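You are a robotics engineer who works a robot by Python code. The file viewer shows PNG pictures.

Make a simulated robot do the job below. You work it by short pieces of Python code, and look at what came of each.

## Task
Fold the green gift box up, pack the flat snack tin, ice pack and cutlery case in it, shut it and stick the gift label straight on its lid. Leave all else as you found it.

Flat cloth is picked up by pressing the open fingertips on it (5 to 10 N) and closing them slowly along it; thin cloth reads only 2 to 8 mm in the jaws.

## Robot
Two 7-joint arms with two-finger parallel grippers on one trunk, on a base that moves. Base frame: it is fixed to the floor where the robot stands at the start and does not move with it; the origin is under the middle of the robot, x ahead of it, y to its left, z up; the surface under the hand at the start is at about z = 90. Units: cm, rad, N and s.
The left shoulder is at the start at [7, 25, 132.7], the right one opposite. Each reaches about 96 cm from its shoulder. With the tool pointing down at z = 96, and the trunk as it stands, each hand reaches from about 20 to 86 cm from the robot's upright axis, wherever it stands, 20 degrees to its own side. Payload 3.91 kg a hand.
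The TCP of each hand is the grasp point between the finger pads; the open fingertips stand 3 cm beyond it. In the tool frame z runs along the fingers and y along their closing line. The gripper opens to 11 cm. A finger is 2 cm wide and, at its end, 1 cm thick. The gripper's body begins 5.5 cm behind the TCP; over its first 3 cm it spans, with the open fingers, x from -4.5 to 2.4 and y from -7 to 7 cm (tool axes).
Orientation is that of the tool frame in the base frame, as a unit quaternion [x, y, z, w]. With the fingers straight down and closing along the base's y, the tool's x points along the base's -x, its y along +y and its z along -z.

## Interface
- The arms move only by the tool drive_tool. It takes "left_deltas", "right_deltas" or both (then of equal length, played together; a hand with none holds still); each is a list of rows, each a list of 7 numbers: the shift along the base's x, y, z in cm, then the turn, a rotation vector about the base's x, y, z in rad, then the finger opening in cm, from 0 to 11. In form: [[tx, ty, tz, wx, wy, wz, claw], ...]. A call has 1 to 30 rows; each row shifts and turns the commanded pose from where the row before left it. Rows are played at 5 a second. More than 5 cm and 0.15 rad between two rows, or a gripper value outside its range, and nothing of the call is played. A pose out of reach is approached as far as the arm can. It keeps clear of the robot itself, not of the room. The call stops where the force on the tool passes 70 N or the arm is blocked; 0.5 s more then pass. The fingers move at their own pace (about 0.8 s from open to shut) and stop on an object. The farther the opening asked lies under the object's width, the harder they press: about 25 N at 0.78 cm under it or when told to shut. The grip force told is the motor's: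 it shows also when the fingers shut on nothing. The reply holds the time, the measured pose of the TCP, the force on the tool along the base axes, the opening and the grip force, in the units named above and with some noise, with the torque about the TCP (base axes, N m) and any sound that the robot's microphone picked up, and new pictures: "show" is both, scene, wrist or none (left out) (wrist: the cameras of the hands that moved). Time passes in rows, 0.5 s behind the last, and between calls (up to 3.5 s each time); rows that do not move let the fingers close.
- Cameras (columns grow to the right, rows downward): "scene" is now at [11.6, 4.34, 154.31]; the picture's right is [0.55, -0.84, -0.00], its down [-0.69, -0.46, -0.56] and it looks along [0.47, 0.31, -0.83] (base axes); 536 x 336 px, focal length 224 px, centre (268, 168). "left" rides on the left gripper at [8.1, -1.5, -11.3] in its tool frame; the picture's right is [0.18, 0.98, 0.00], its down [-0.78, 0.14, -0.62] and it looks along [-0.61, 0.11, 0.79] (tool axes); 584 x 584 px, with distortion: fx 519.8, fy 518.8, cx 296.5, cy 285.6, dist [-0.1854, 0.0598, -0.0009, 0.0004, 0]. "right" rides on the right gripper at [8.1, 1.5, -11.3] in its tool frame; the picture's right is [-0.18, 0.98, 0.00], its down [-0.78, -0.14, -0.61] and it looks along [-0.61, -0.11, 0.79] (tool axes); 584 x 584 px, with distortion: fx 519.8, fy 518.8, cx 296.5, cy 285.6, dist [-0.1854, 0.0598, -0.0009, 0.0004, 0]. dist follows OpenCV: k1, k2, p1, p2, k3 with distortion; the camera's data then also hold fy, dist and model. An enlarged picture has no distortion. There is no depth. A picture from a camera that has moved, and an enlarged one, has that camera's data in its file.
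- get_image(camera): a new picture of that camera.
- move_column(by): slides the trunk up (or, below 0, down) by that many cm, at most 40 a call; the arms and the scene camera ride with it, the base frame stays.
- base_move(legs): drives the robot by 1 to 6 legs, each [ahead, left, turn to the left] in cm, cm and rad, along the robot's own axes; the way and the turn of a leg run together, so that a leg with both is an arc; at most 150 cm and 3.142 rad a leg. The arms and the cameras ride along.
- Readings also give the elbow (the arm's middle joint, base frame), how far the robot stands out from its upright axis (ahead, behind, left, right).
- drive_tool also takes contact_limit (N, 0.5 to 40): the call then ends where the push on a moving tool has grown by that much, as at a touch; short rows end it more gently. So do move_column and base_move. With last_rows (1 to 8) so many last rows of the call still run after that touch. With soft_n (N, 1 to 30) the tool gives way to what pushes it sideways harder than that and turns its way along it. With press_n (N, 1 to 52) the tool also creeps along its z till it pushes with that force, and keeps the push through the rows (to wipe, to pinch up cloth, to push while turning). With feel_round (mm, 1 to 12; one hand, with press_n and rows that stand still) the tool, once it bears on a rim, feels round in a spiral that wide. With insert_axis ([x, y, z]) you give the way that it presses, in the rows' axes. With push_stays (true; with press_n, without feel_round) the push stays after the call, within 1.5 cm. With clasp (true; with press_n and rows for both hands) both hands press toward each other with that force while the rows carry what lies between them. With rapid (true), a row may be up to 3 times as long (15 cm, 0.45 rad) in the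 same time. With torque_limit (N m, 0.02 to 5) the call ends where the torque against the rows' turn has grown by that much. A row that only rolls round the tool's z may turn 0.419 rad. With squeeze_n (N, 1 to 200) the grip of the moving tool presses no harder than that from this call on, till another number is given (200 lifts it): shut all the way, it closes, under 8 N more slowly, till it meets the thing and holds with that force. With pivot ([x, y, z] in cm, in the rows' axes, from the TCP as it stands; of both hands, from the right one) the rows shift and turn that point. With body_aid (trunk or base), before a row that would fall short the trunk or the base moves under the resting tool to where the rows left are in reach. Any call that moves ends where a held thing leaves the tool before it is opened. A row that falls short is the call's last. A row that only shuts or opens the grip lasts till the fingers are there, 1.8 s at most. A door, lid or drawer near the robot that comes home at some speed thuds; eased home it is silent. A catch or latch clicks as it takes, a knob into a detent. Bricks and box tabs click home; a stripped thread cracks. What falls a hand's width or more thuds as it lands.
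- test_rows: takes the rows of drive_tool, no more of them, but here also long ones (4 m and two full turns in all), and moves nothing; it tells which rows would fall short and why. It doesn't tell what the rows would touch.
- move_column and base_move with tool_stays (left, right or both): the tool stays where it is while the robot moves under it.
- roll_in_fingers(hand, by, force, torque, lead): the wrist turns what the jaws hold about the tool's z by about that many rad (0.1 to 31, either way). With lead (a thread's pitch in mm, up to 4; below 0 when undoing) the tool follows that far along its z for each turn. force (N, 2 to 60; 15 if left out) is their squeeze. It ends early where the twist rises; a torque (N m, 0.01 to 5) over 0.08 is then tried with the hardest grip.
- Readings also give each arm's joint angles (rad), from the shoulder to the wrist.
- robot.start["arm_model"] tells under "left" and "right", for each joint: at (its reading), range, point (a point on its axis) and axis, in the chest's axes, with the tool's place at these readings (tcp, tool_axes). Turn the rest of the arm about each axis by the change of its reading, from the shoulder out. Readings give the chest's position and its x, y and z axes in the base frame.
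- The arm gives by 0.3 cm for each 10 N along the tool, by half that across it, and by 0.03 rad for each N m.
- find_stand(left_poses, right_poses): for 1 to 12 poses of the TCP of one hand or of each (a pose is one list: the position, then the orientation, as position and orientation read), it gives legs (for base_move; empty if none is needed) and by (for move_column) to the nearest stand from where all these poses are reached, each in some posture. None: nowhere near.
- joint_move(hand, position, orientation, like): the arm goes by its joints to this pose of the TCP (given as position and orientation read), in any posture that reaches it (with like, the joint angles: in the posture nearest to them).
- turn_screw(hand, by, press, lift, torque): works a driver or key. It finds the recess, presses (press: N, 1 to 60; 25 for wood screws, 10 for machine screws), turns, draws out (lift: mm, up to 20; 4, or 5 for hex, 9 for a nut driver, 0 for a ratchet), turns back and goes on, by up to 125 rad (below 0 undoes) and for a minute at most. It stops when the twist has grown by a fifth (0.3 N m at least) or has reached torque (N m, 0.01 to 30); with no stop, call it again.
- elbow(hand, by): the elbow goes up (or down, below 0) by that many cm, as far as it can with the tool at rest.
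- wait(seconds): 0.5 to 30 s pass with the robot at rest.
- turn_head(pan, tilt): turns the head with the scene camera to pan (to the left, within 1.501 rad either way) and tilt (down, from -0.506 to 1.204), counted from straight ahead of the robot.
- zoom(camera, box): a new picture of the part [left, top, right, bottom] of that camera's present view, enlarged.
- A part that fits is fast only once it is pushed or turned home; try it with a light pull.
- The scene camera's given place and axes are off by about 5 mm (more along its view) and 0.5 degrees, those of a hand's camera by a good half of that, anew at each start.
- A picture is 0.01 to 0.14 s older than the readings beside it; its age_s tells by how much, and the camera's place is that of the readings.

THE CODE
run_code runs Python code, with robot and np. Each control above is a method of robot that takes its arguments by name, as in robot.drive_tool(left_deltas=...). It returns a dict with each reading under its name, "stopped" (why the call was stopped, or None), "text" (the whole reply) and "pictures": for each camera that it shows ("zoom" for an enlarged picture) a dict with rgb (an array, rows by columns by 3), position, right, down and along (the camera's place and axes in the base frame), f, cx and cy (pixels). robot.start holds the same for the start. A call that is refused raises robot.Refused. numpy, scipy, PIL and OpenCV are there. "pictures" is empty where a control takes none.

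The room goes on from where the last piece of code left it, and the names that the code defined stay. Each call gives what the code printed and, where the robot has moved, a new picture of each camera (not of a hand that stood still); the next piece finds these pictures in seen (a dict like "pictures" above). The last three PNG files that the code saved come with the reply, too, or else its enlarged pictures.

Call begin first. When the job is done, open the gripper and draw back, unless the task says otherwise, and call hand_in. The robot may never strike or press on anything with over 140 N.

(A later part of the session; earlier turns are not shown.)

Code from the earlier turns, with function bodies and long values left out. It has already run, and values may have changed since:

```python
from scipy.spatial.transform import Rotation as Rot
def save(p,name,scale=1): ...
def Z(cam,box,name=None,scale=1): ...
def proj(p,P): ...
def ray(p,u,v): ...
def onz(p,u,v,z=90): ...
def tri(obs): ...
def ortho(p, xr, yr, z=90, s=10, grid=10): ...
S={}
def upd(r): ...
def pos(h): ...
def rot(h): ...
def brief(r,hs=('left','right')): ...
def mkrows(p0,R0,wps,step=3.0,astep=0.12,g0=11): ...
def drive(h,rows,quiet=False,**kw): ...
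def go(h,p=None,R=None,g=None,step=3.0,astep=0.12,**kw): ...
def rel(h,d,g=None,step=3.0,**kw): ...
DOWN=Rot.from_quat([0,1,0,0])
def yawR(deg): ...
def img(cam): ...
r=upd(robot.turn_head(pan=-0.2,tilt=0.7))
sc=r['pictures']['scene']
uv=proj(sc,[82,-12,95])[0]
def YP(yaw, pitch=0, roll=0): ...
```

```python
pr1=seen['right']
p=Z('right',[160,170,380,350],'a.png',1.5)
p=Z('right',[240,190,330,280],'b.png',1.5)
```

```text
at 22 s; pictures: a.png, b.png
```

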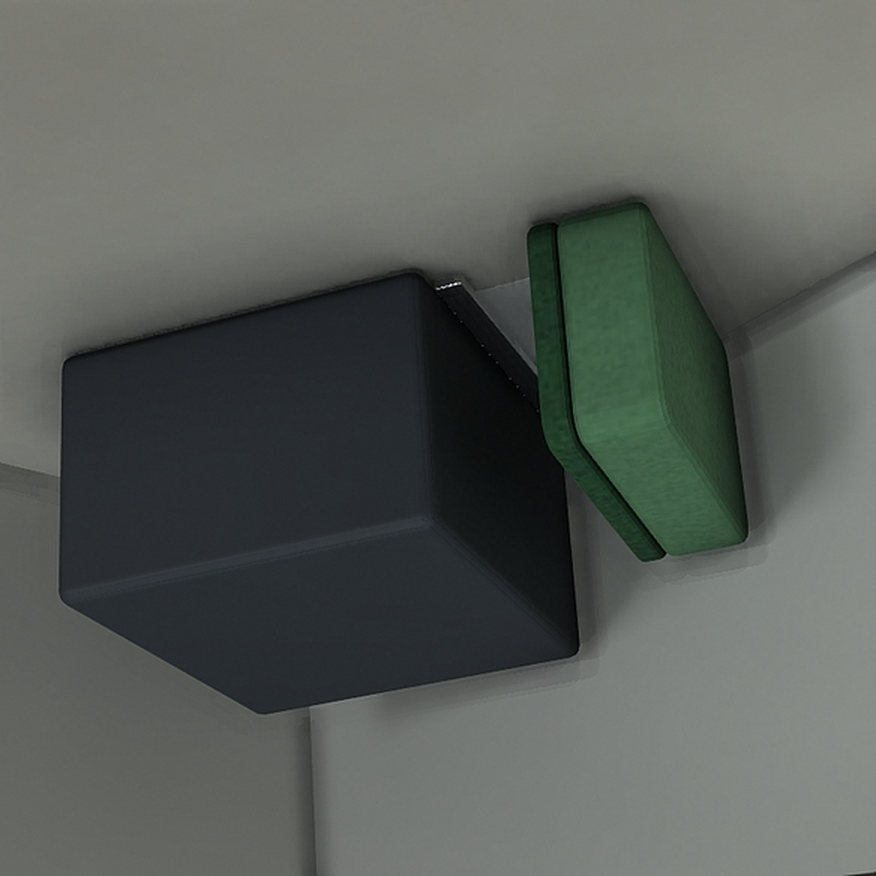

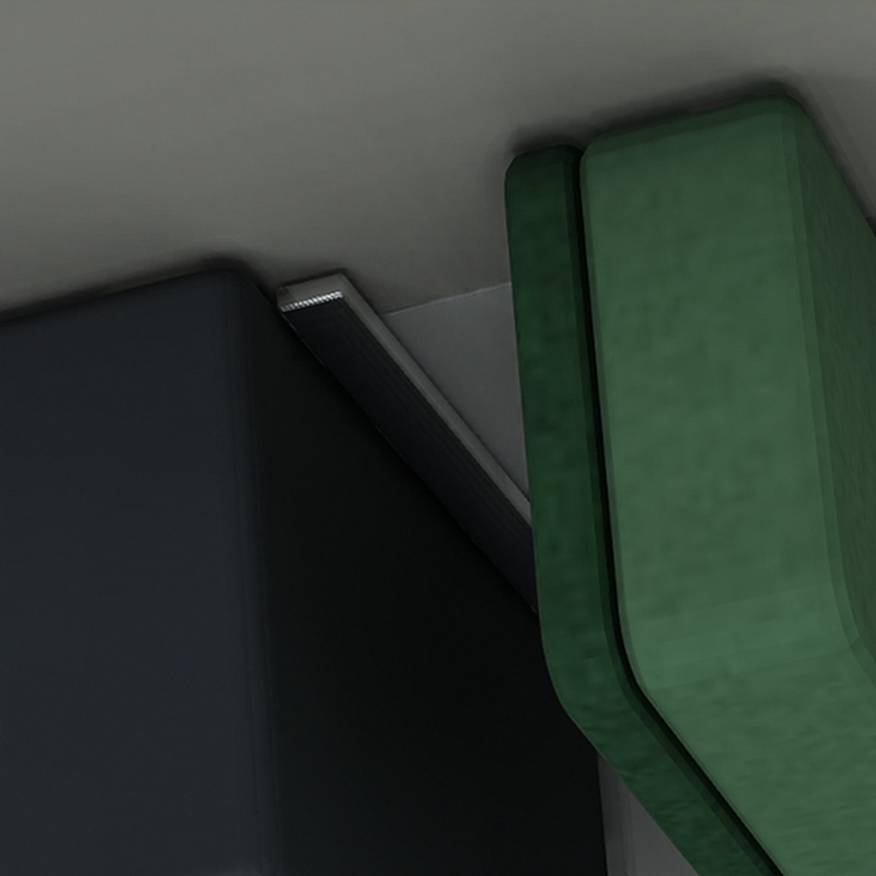

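```python
for uv in [(176,243),(266,219),(294,207),(322,201),(344,240)]: print(uv,onz(pr1,*uv).round(1))
go('right',[68,2,112],YP(-15,15)); print(S['right_elbow'])
pr2=img('right')
uv=proj(pr2,[84,-14,93])[0]; print(uv)
p=Z('right',[uv[0]-110,uv[1]-110,uv[0]+110,uv[1]+110],'a.png',1.5)
```

```text
(176, 243) [ 80.9 -26.5  90. ]
(266, 219) [ 85.5 -16.1  90. ]
(294, 207) [ 86.1 -12.5  90. ]
(322, 201) [87.5 -9.8 90. ]
(344, 240) [ 96.3 -14.1  90. ]
t=23.6 stop=None
 right p=[ 67.81   1.9  111.91] z=[ 0.25 -0.06 -0.97] y=[0.26 0.97 0.  ] F=[0.9, 0.3, -0.9] T=[0.0, 0.01, -0.01] w=10.99 g=0.1
  | right joints allow a turn about the tool's z of: [1.92, -4.014]
  | stops so far: 1
[35.93, -22.9, 128.8]
[188.81080573 257.8906642 ]
at 24 s; pictures: scene, right, a.png
```

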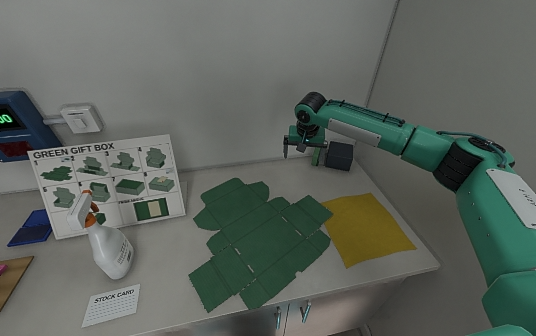

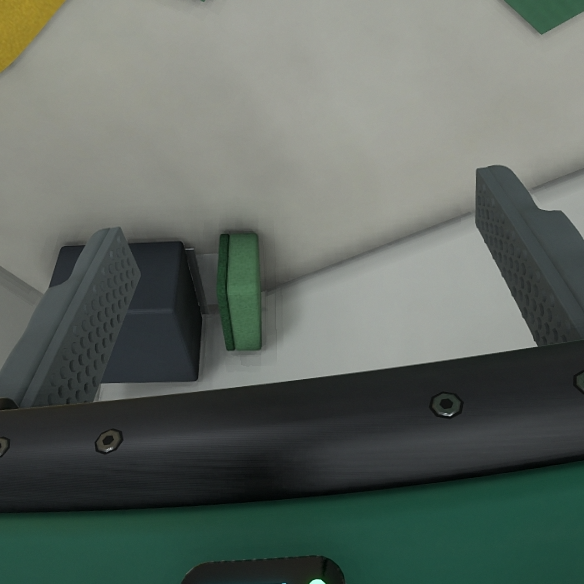

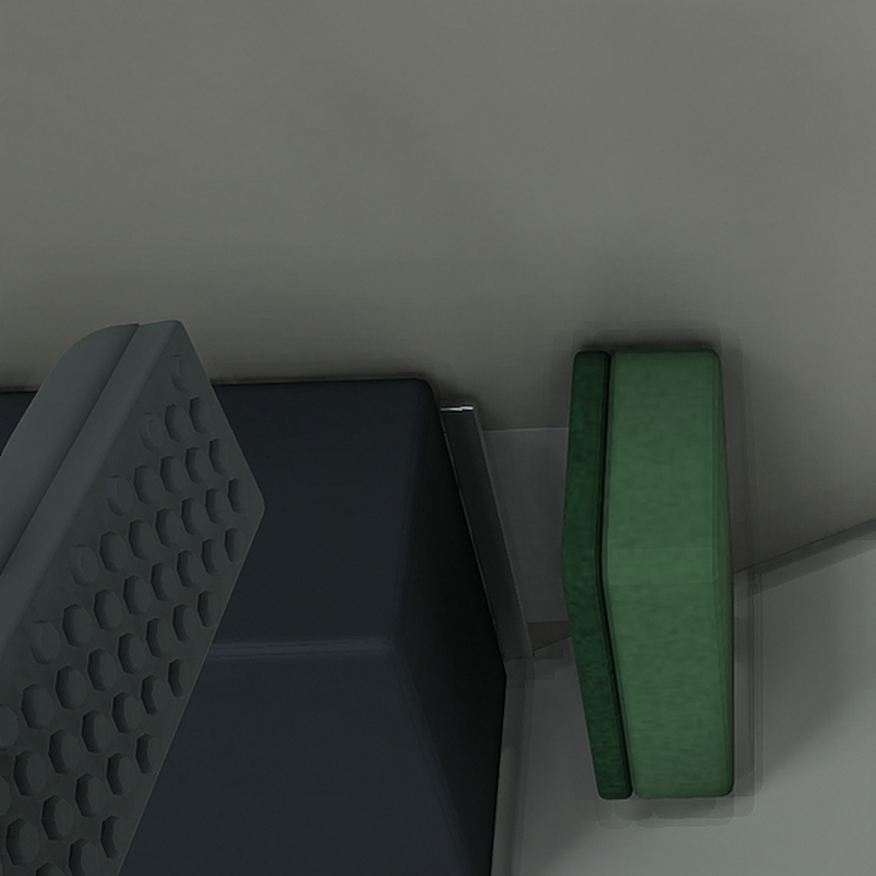

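```python
pz2=p
prs={'blk_bot':((266,219),(184,242)),'blk_top':((268,277),(176,310)),'blk_topfar':((305,314),(199,380)),'lip':((275,220),(197,249)),'sp_bl':((294,207),(222,236)),'sp_br':((322,201),(259,236)),'sp_topfar':((347,285),(262,347))}
for k,(a,b) in prs.items(): print(k,*tri([(pr1,*a),(pr2,*b)]))
go('right',[78,2,110],YP(-60,10)); print(S['right_elbow'])
pr3=img('right')
uv=proj(pr3,[87,-12,93])[0]; print(uv)
p=Z('right',[uv[0]-110,uv[1]-110,uv[0]+110,uv[1]+110],'a.png',1.5)
```

```text
blk_bot [ 83.57267545 -14.2929003   91.48325481] [0.04 0.04]
blk_top [ 84.32527383 -15.12983146  97.54187169] [0.11 0.11]
blk_topfar [ 93.89043134 -19.19099973  98.37018143] [0.03 0.03]
lip [ 84.65868133 -13.8720049   91.47721308] [0.12 0.12]
sp_bl [ 84.95404415 -11.50189231  90.88010261] [0.01 0.01]
sp_br [86.10235309 -8.66349689 91.13224115] [0.08 0.08]
sp_topfar [ 92.9420952  -12.0105194   97.38041459] [0.01 0.01]
t=26.1 stop=None
 right p=[ 78.11   1.94 109.93] z=[ 0.09 -0.15 -0.98] y=[0.87 0.5  0.  ] F=[0.0, -0.4, -0.1] T=[0.0, -0.03, 0.0] w=10.99 g=0.1
  | right joints allow a turn about the tool's z of: [1.571, -4.363]
  | stops so far: 1
[41.11, -8.36, 128.93]
[335.13611102 254.25044345]
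at 26 s; pictures: scene, right, a.png
```

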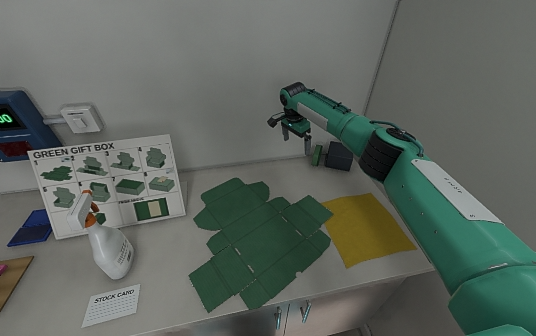

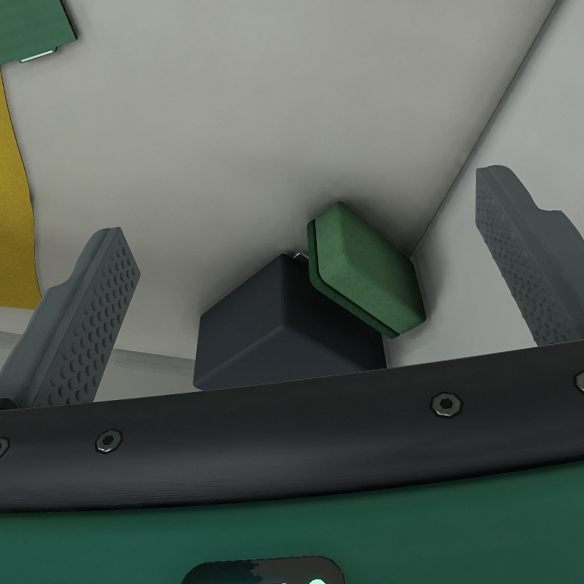

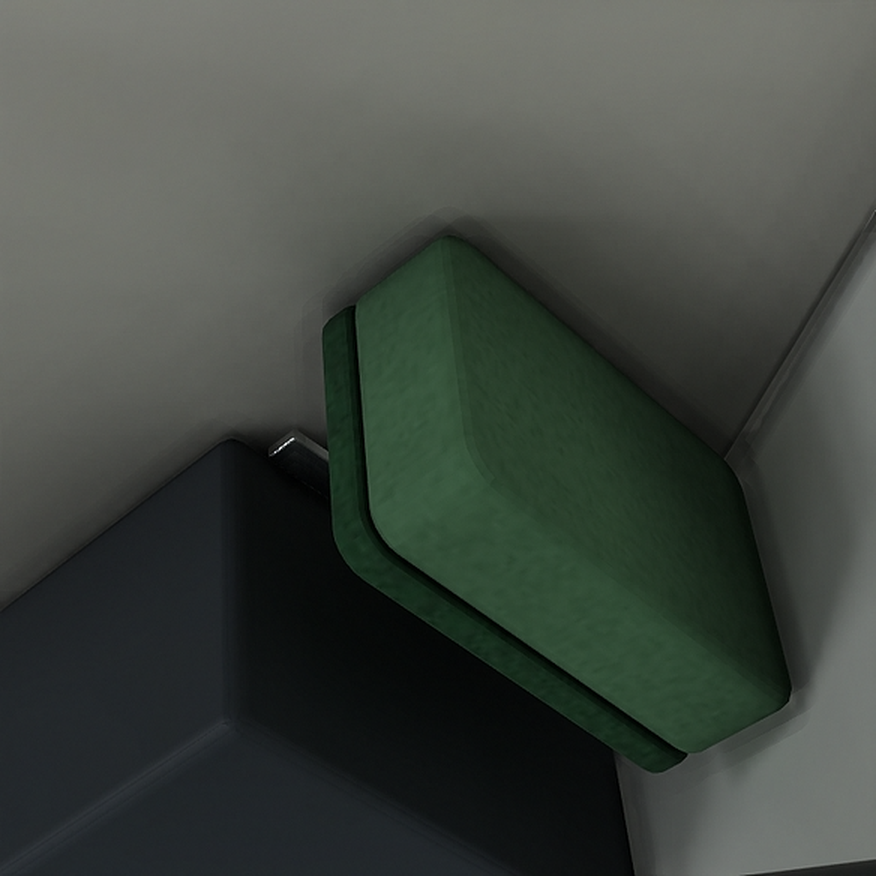

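```python
go('right',[76,-4,104],YP(-22,25)); print(S['right_elbow'])
go('right',[78,-10,99],YP(-22,35)); print(S['right_elbow'])
pr4=img('right')
uv=proj(pr4,[87,-13,92])[0]; print(uv)
p=Z('right',[uv[0]-70,uv[1]-70,uv[0]+70,uv[1]+70]); pz4=p
def gam(p,g=0.6): 
    a=(p['rgb'] if isinstance(p,dict) else p)/255.
    return (np.clip(a**g,0,1)*255).astype(np.uint8)
save(gam(p),'a.png',1.5)
```

```text
t=28.4 stop=None
 right p=[ 75.97  -4.34 104.2 ] z=[ 0.39 -0.16 -0.91] y=[0.38 0.93 0.  ] F=[-0.5, 0.1, -0.3] T=[0.03, -0.02, 0.02] w=10.99 g=0.0
  | right joints allow a turn about the tool's z of: [2.094, -4.189]
  | stops so far: 1
[36.5, -20.47, 125.19]
t=29.4 stop=None
 right p=[77.94 -9.96 98.98] z=[ 0.53 -0.21 -0.82] y=[ 0.37  0.93 -0.  ] F=[-0.2, 0.9, -0.4] T=[-0.02, -0.03, 0.0] w=10.99 g=0.0
  | right joints allow a turn about the tool's z of: [3.142, -4.363]
  | stops so far: 1
[34.75, -21.9, 122.8]
[321.06526475 193.9256001 ]
at 29 s; pictures: scene, right, a.png
```

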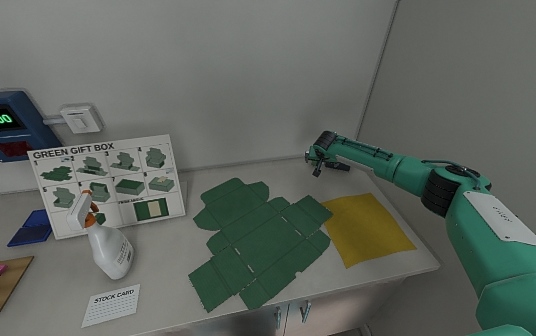

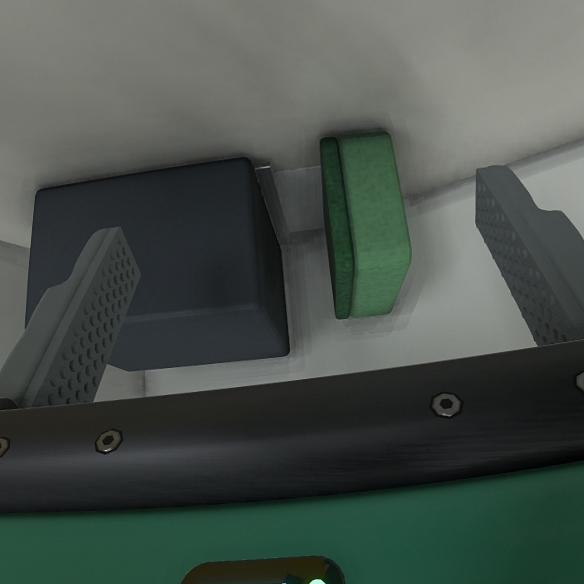

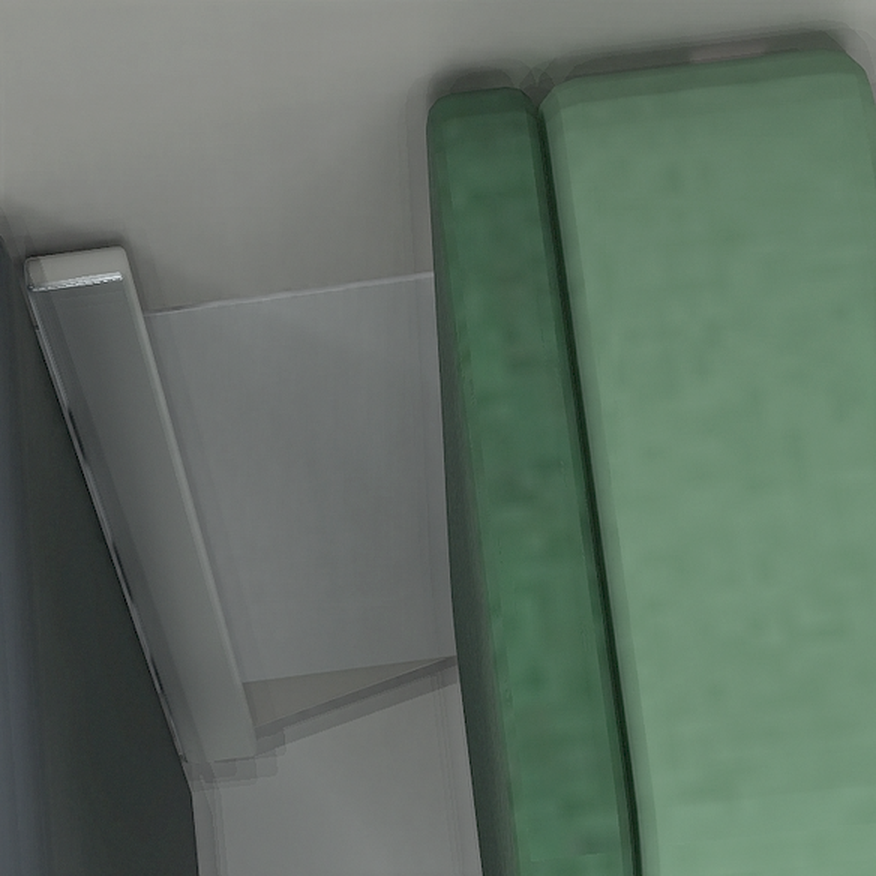

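```python
go('right',[70,0,108],YP(-10,20),quiet=True); print(S['right_elbow'])
go('right',[58,10,112],YP(4,10)); print(S['right_elbow'])
go('left',[38,92,122],YP(10,10)); print(S['left_elbow'])
pl1=img('left')
r=upd(robot.turn_head(pan=0.9,tilt=0.6)); sc=r['pictures']['scene']; save(sc,'a.png',2)
```

```text
[35.08, -23.34, 126.01]
t=32.8 stop=None
 right p=[ 58.14   9.97 112.46] z=[ 0.17  0.01 -0.99] y=[-0.07  1.   -0.  ] F=[-0.7, -0.2, 0.7] T=[0.0, -0.03, -0.01] w=10.99 g=0.1
  | right joints allow a turn about the tool's z of: [2.094, -4.014]
  | stops so far: 1
[36.07, -22.39, 127.34]
t=34.6 stop=None
 left p=[ 37.95  92.35 121.95] z=[ 0.17  0.03 -0.99] y=[-0.17  0.99  0.  ] F=[0.4, -1.2, -0.1] T=[-0.02, 0.03, 0.01] w=10.98 g=0.1
  | left joints allow a turn about the tool's z of: [3.142, -2.793]
  | stops so far: 1
[-1.75, 88.09, 133.04]
at 36 s; pictures: scene, right, left, a.png
```

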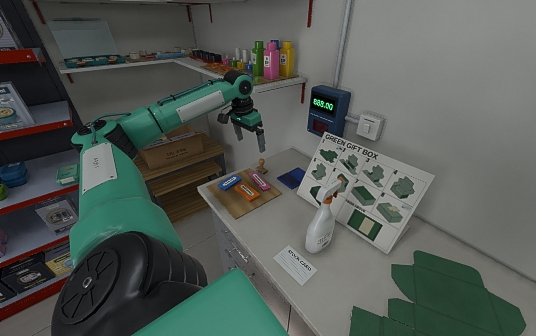

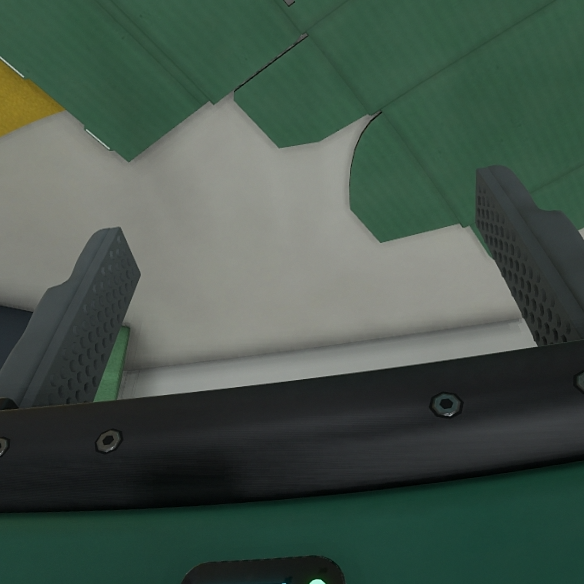

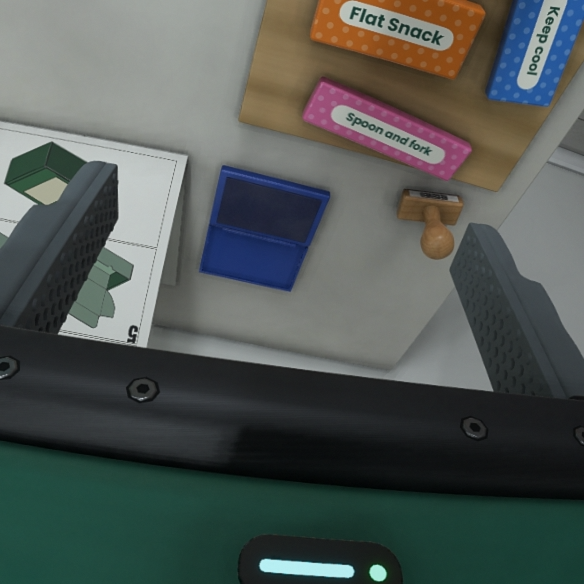

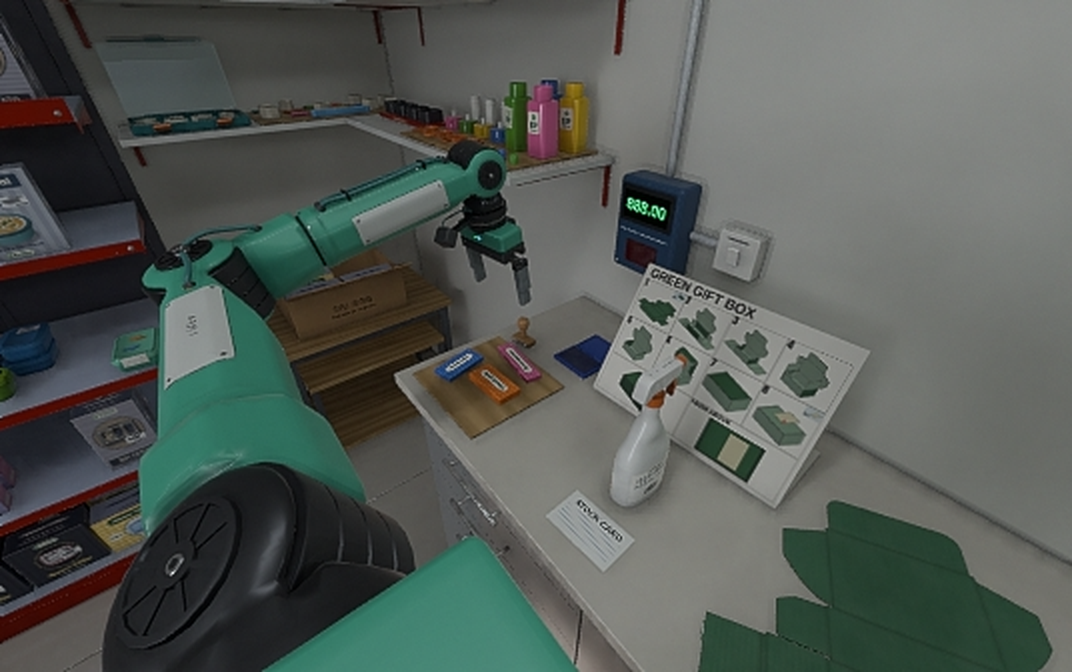

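```python
r=upd(robot.turn_head(pan=1.5,tilt=0.3)); sa=r['pictures']['scene']; save(gam(sa,0.8),'a.png',2)
r=upd(robot.turn_head(pan=-1.5,tilt=0.4)); sb=r['pictures']['scene']; save(gam(sb,0.8),'b.png',2)
r=upd(robot.turn_head(pan=0.3,tilt=-0.1)); sb=r['pictures']['scene']; save(gam(sb,0.8),'c.png',2)
```

```text
at 43 s; pictures: scene, a.png, b.png, c.png
```

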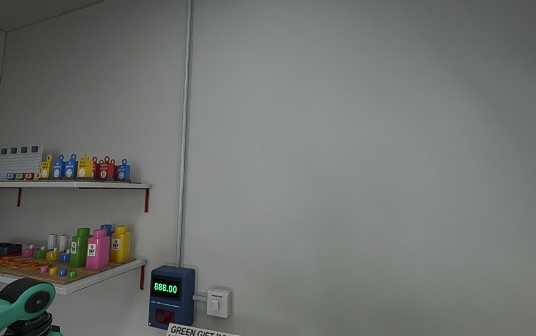

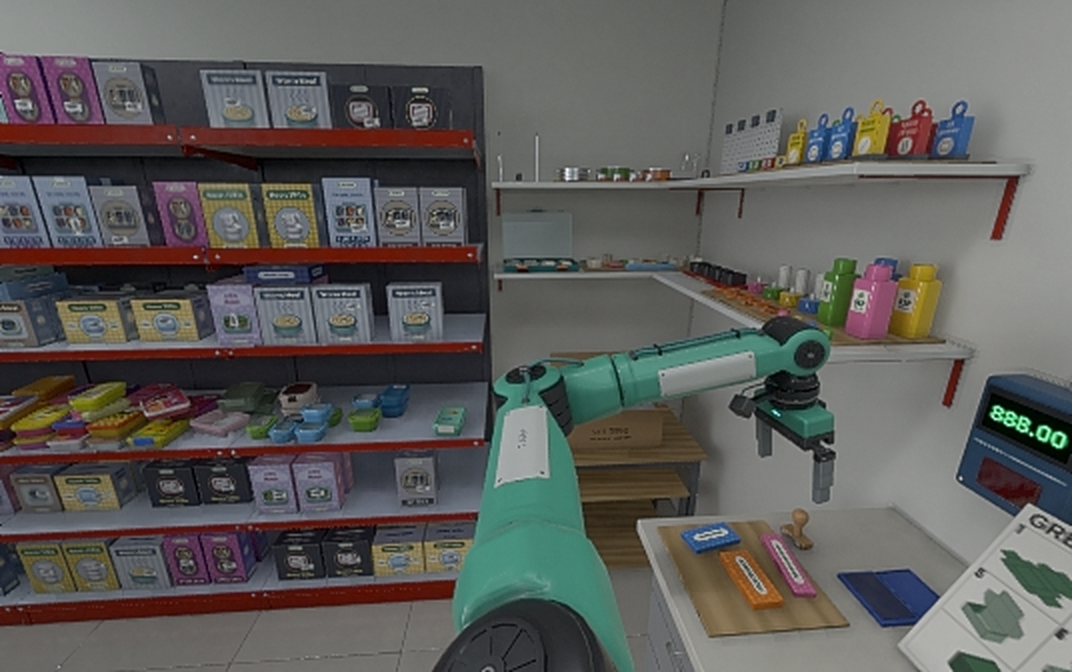

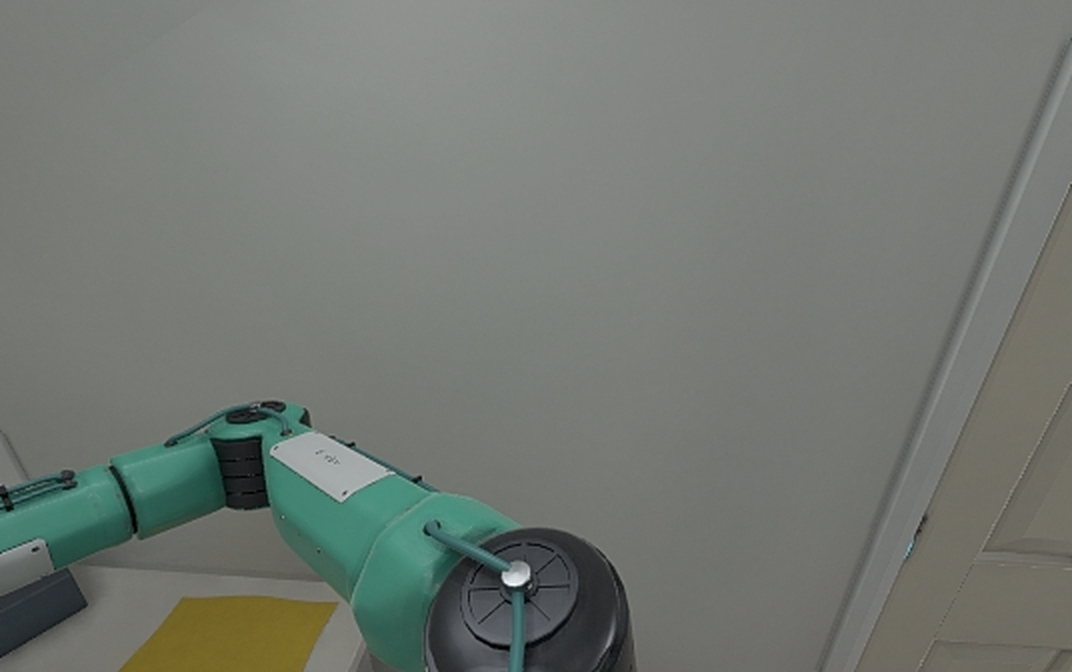

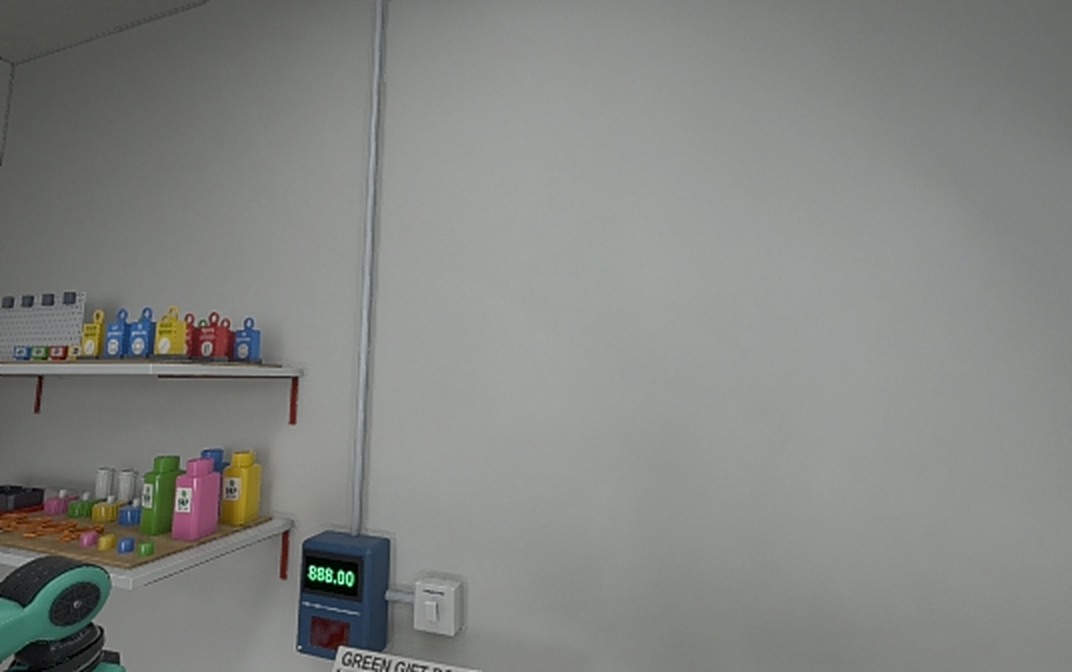

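```python
r=upd(robot.turn_head(pan=0.0,tilt=0.8))
def test(h,wps):
    rows=mkrows(pos(h),rot(h),wps,step=40,astep=1.0)
    print(robot.test_rows(**{h+'_deltas':[list(map(float,x)) for x in rows]})['text'])
test('left',[([10,115,120],YP(90,40),11),([-25,115,120],YP(165,50),11)])
```

```text
every row is in reach
at 44 s; pictures: scene
```

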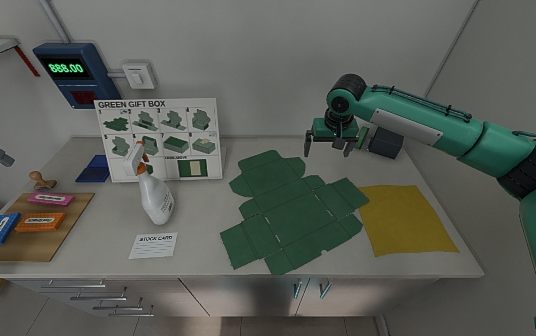

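```python
sc0=seen['scene']
print(onz(sa,150,300,0),onz(sa,20,310,0))
go('left',[10,112,120],YP(90,40)); 
go('left',[-25,112,120],YP(165,45)); 
p=img('left'); save(gam(np.rot90(p['rgb'],2),0.8),'a.png',1.5)
```

```text
[-98.95482082 179.39891319   0.        ] [-198.13874244  171.11308992    0.        ]
t=48.0 stop=None
 left p=[  9.92 111.98 119.65] z=[-0.    0.64 -0.77] y=[-1. -0. -0.] F=[-0.2, 0.0, 0.1] T=[-0.02, 0.0, -0.01] w=10.98 g=0.1
  | left joints allow a turn about the tool's z of: [4.014, -4.014]
  | stops so far: 1
t=51.0 stop=None
 left p=[-24.94 112.22 120.34] z=[-0.68  0.18 -0.71] y=[-0.26 -0.97  0.  ] F=[-0.2, -0.4, -0.2] T=[0.0, 0.0, 0.0] w=10.98 g=0.0
  | left joints allow a turn about the tool's z of: [4.363, -2.269]
  | stops so far: 1
at 51 s; pictures: scene, left, a.png
```

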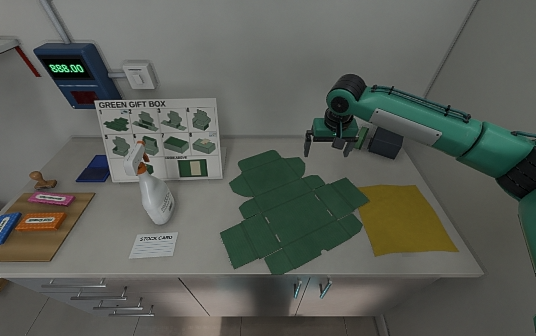

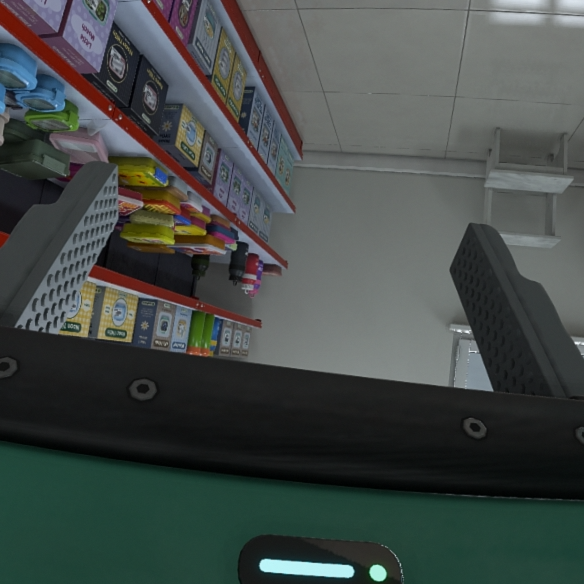

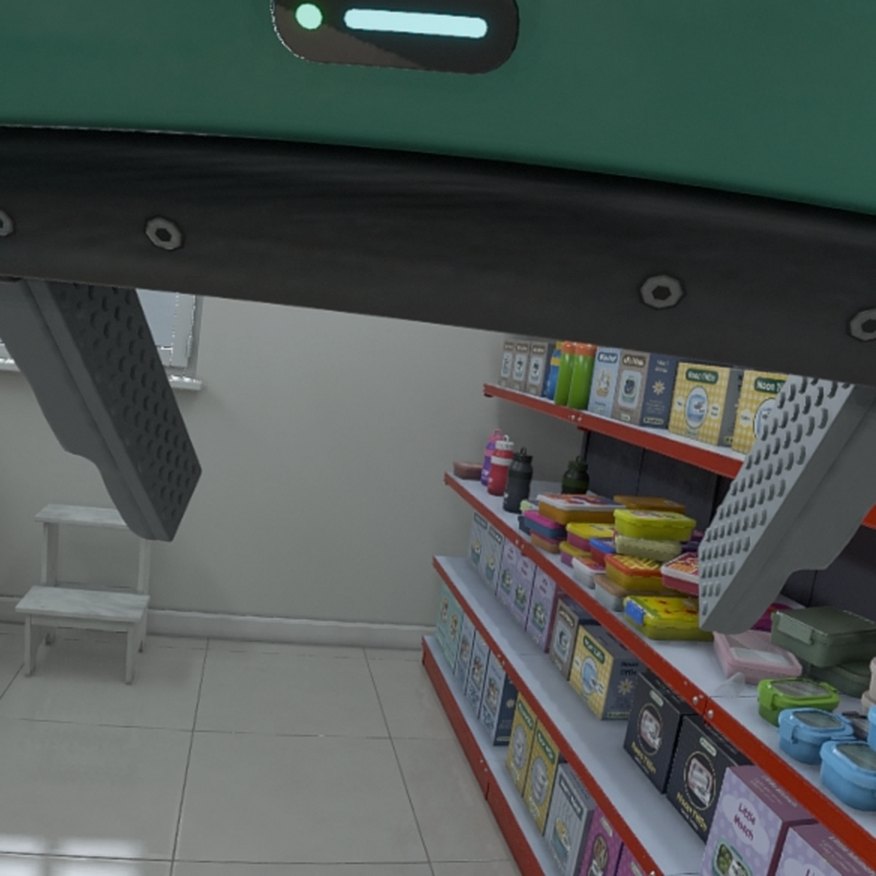

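```python
go('left',[-35,100,120],YP(210,40)); 
p=img('left'); save(gam(np.rot90(p['rgb'],2),0.8),'a.png',1.5)
go('left',[-25,112,120],YP(165,45),quiet=True); 
go('left',[10,112,120],YP(90,40),quiet=True); 
go('left',[30,95,124],YP(20,10)); 
```

```text
t=52.4 stop=None
 left p=[-26.08 111.02 120.22] z=[-0.69  0.13 -0.71] y=[-0.19 -0.98 -0.  ] F=[1.0, -0.4, -0.2] T=[-0.01, 0.02, -0.02] w=10.98 g=0.2
  | left hand out of reach, approached as far as the arm can: row 1 (row 1: joint 1, 6 at its end (1 is at the shoulder); short by 0.7 cm and 0.035 rad)
  | left joints allow a turn about the tool's z of: [4.538, -1.396]
  | stops so far: 1
t=59.2 stop=None
 left p=[ 30.32  94.96 123.74] z=[ 0.16  0.06 -0.98] y=[-0.35  0.94 -0.  ] F=[-0.6, -0.1, -0.5] T=[-0.01, -0.01, 0.0] w=10.98 g=0.1
  | left joints allow a turn about the tool's z of: [3.142, -2.793]
  | stops so far: 1
at 59 s; pictures: scene, left, a.png
```

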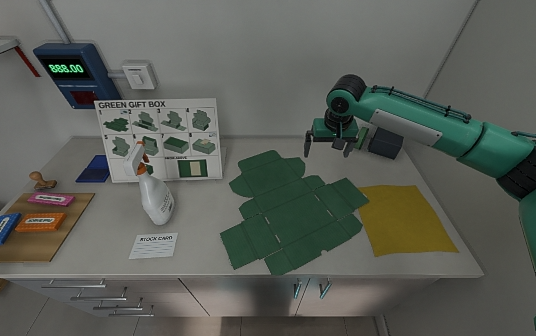

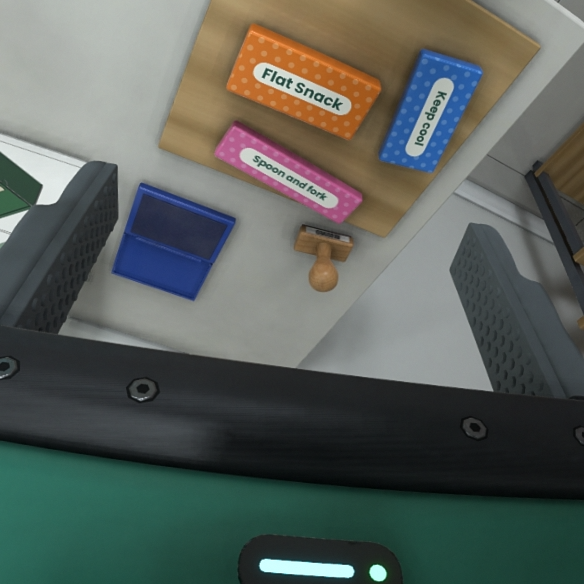

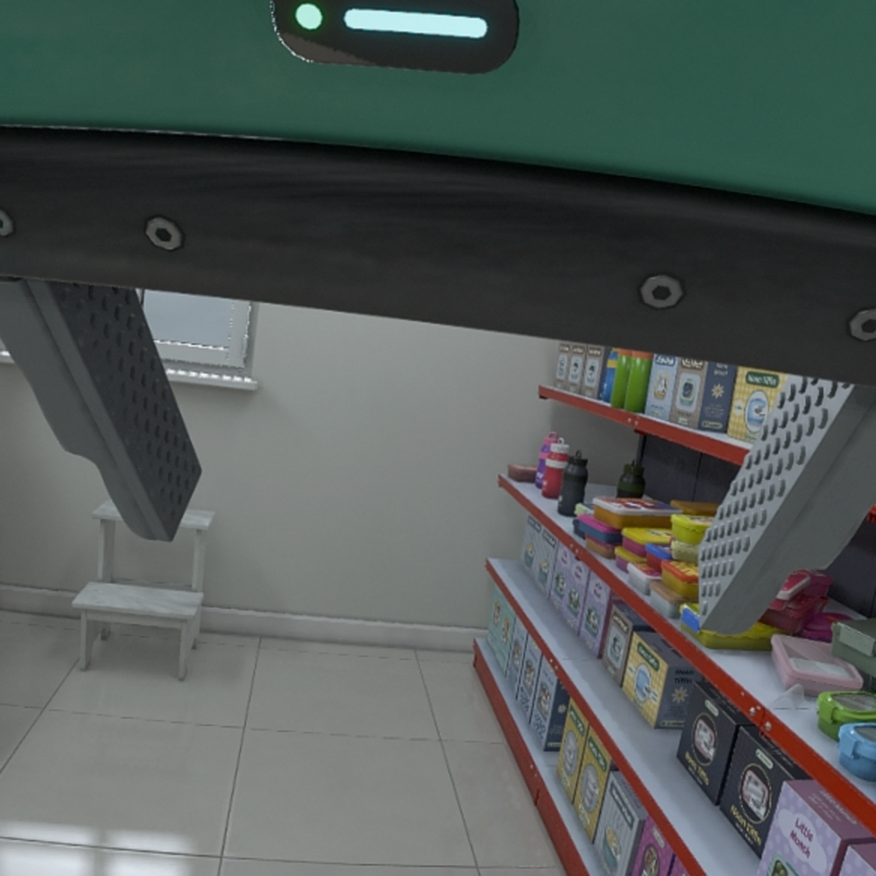

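```python
go('left',[25,100,122],YP(4,0),quiet=True)
pl2=img('left'); p=Z('left',[100,0,500,400]); save(np.rot90(p['rgb'],2),'a.png',1.5)
uv=proj(sc0,[[62,90,90],[64,45,90]]); print(uv)
p=Z('scene',[90,92,230,188],'b.png',2); pcard=p
p=Z('scene',[105,130,175,185],'c.png',2)
```

```text
[[108.93535288 175.97292441]
 [223.11023339 177.73892891]]
at 60 s; pictures: scene, left, a.png, b.png, c.png
```

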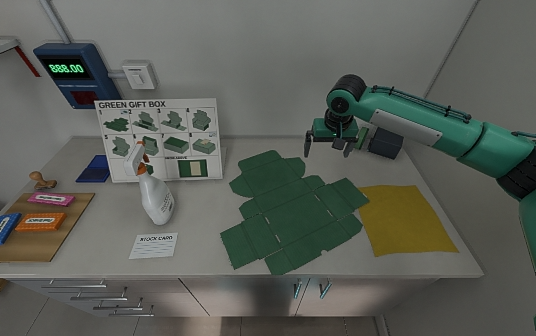

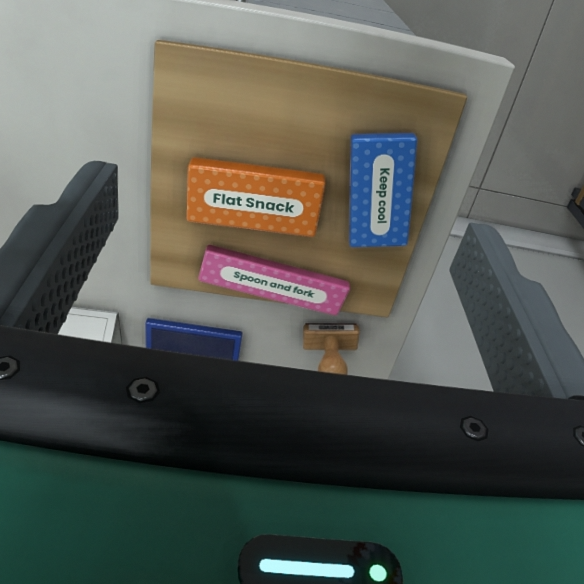

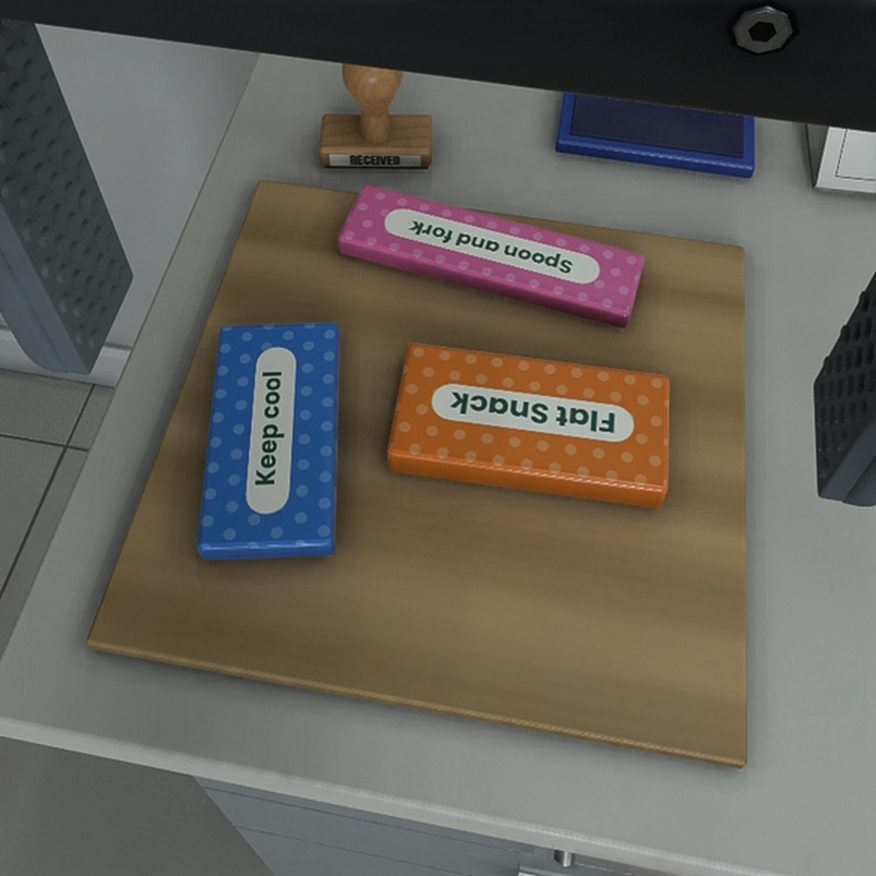

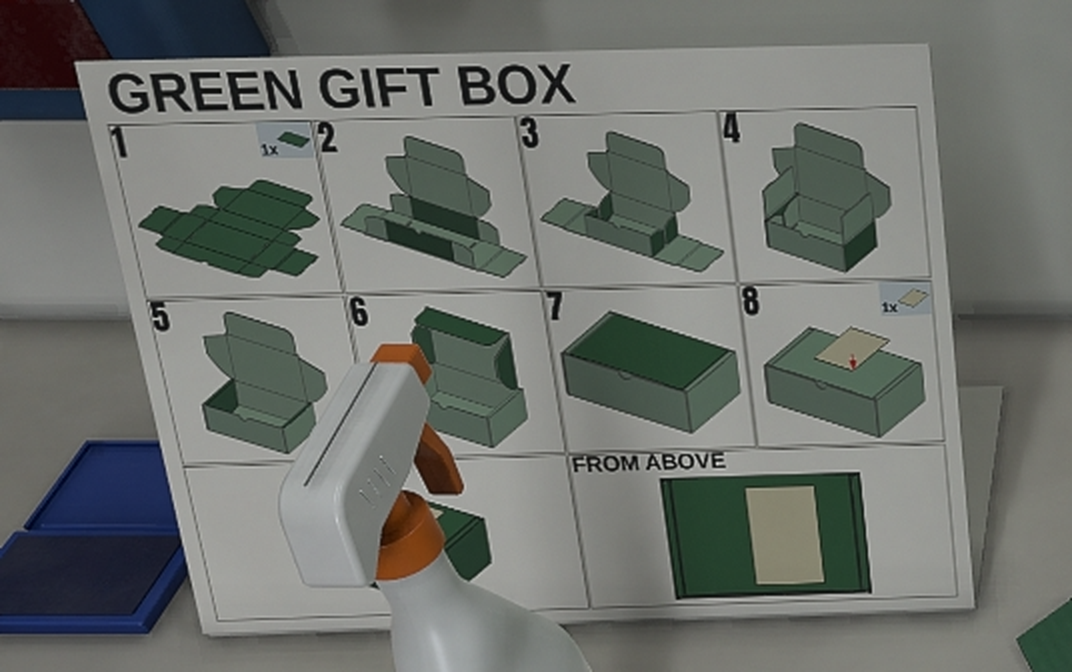

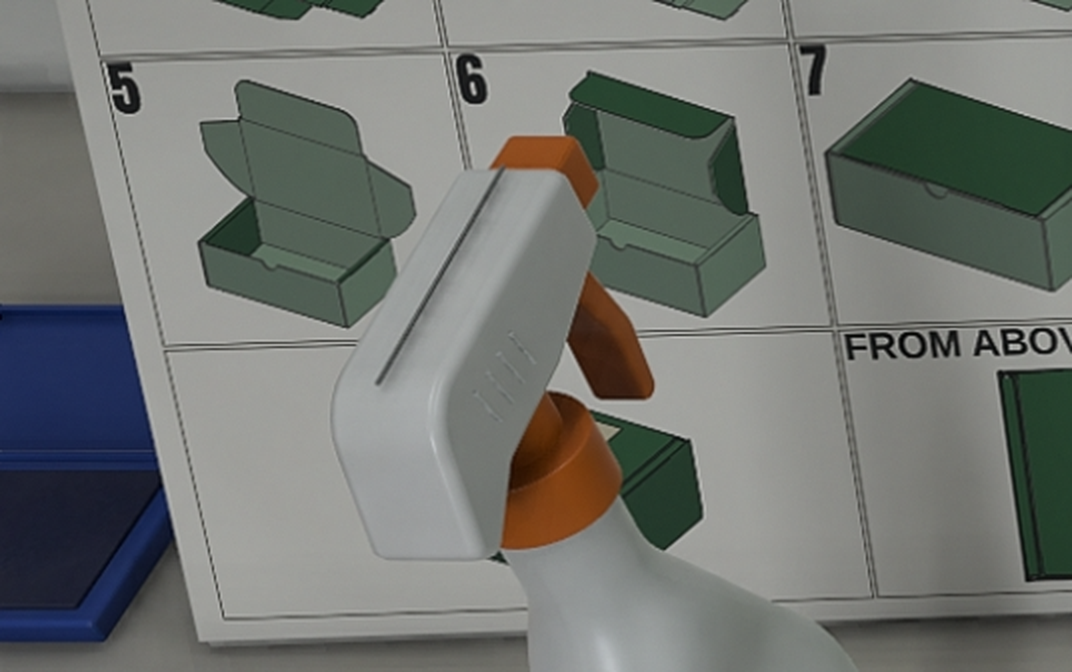

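```python
go('left',[22,75,112],YP(4,0))
r=upd(robot.turn_head(pan=1.25,tilt=0.35)); sa=r['pictures']['scene']; save(gam(sa,0.8),'a.png',2)
```

```text
t=62.8 stop=None
 left p=[ 21.95  75.22 111.98] z=[-0.01  0.01 -1.  ] y=[-0.07  1.    0.01] F=[-1.4, 0.1, -0.7] T=[-0.04, 0.03, 0.01] w=10.98 g=0.1
  | left joints allow a turn about the tool's z of: [3.316, -2.618]
  | stops so far: 1
at 65 s; pictures: scene, left, a.png
```

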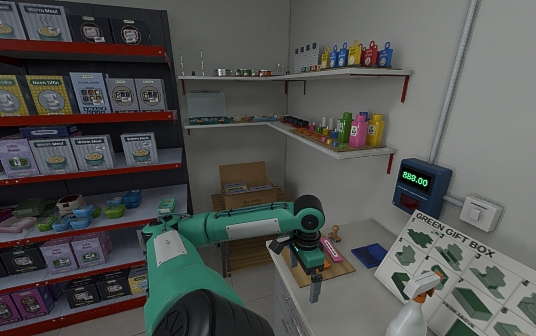

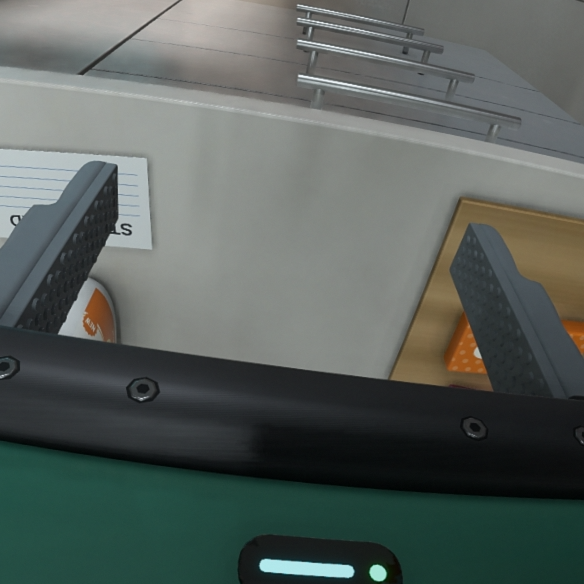

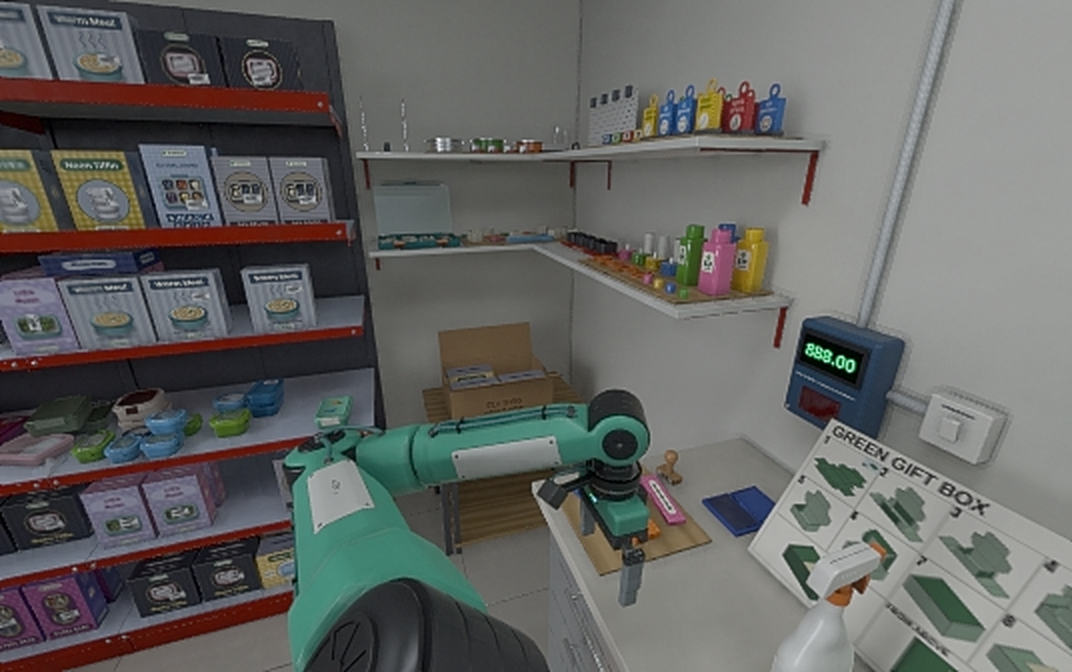

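```python
r=upd(robot.turn_head(pan=0.0,tilt=0.85))
go('right',[74,6,96],YP(4,0),g=0)
r=rel('right',[0,0,-4],step=0.25,contact_limit=3)
r=upd(robot.wait(seconds=0.6)); brief(r,('right',))
rel('right',[0,0,3])
```

```text
t=68.6 stop=None
 right p=[74.14  6.02 95.65] z=[-0.  0. -1.] y=[-0.08  1.    0.  ] F=[0.2, 0.2, 0.5] T=[0.01, 0.02, 0.03] w=0.00 g=18.3
  | right joints allow a turn about the tool's z of: [2.618, -3.316]
  | stops so far: 1
t=71.7 stop=stopped in row 13 (right hand): the force on the tool changed by as much as was asked; the commanded pose now lies on the row's line, as far along as the tool got
 right p=[74.06  5.95 93.02] z=[ 0.  0. -1.] y=[-0.08  1.    0.  ] F=[-0.2, 0.4, -0.7] T=[0.0, -0.03, -0.02] w=0.00 g=18.6
  | right joints allow a turn about the tool's z of: [2.618, -3.316]
  | stops so far: 1
  | stopped in row 13 (right hand): the force on the tool changed by as much as was asked; the commanded pose now lies on the row's line, as far along as the tool got
t=72.3 stop=None
 right p=[74.08  5.93 93.02] z=[ 0.  0. -1.] y=[-0.08  1.    0.  ] F=[1.1, 0.3, 1.0] T=[-0.02, 0.04, -0.01] w=0.00 g=18.5
  | stops so far: 1
t=72.9 stop=None
 right p=[73.86  5.85 96.26] z=[ 0.  0. -1.] y=[-0.07  1.   -0.  ] F=[-0.2, 0.2, 0.1] T=[0.02, 0.02, -0.05] w=0.00 g=18.2
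  | right joints allow a turn about the tool's z of: [2.618, -3.316]
  | stops so far: 1
at 73 s; pictures: scene, right
```

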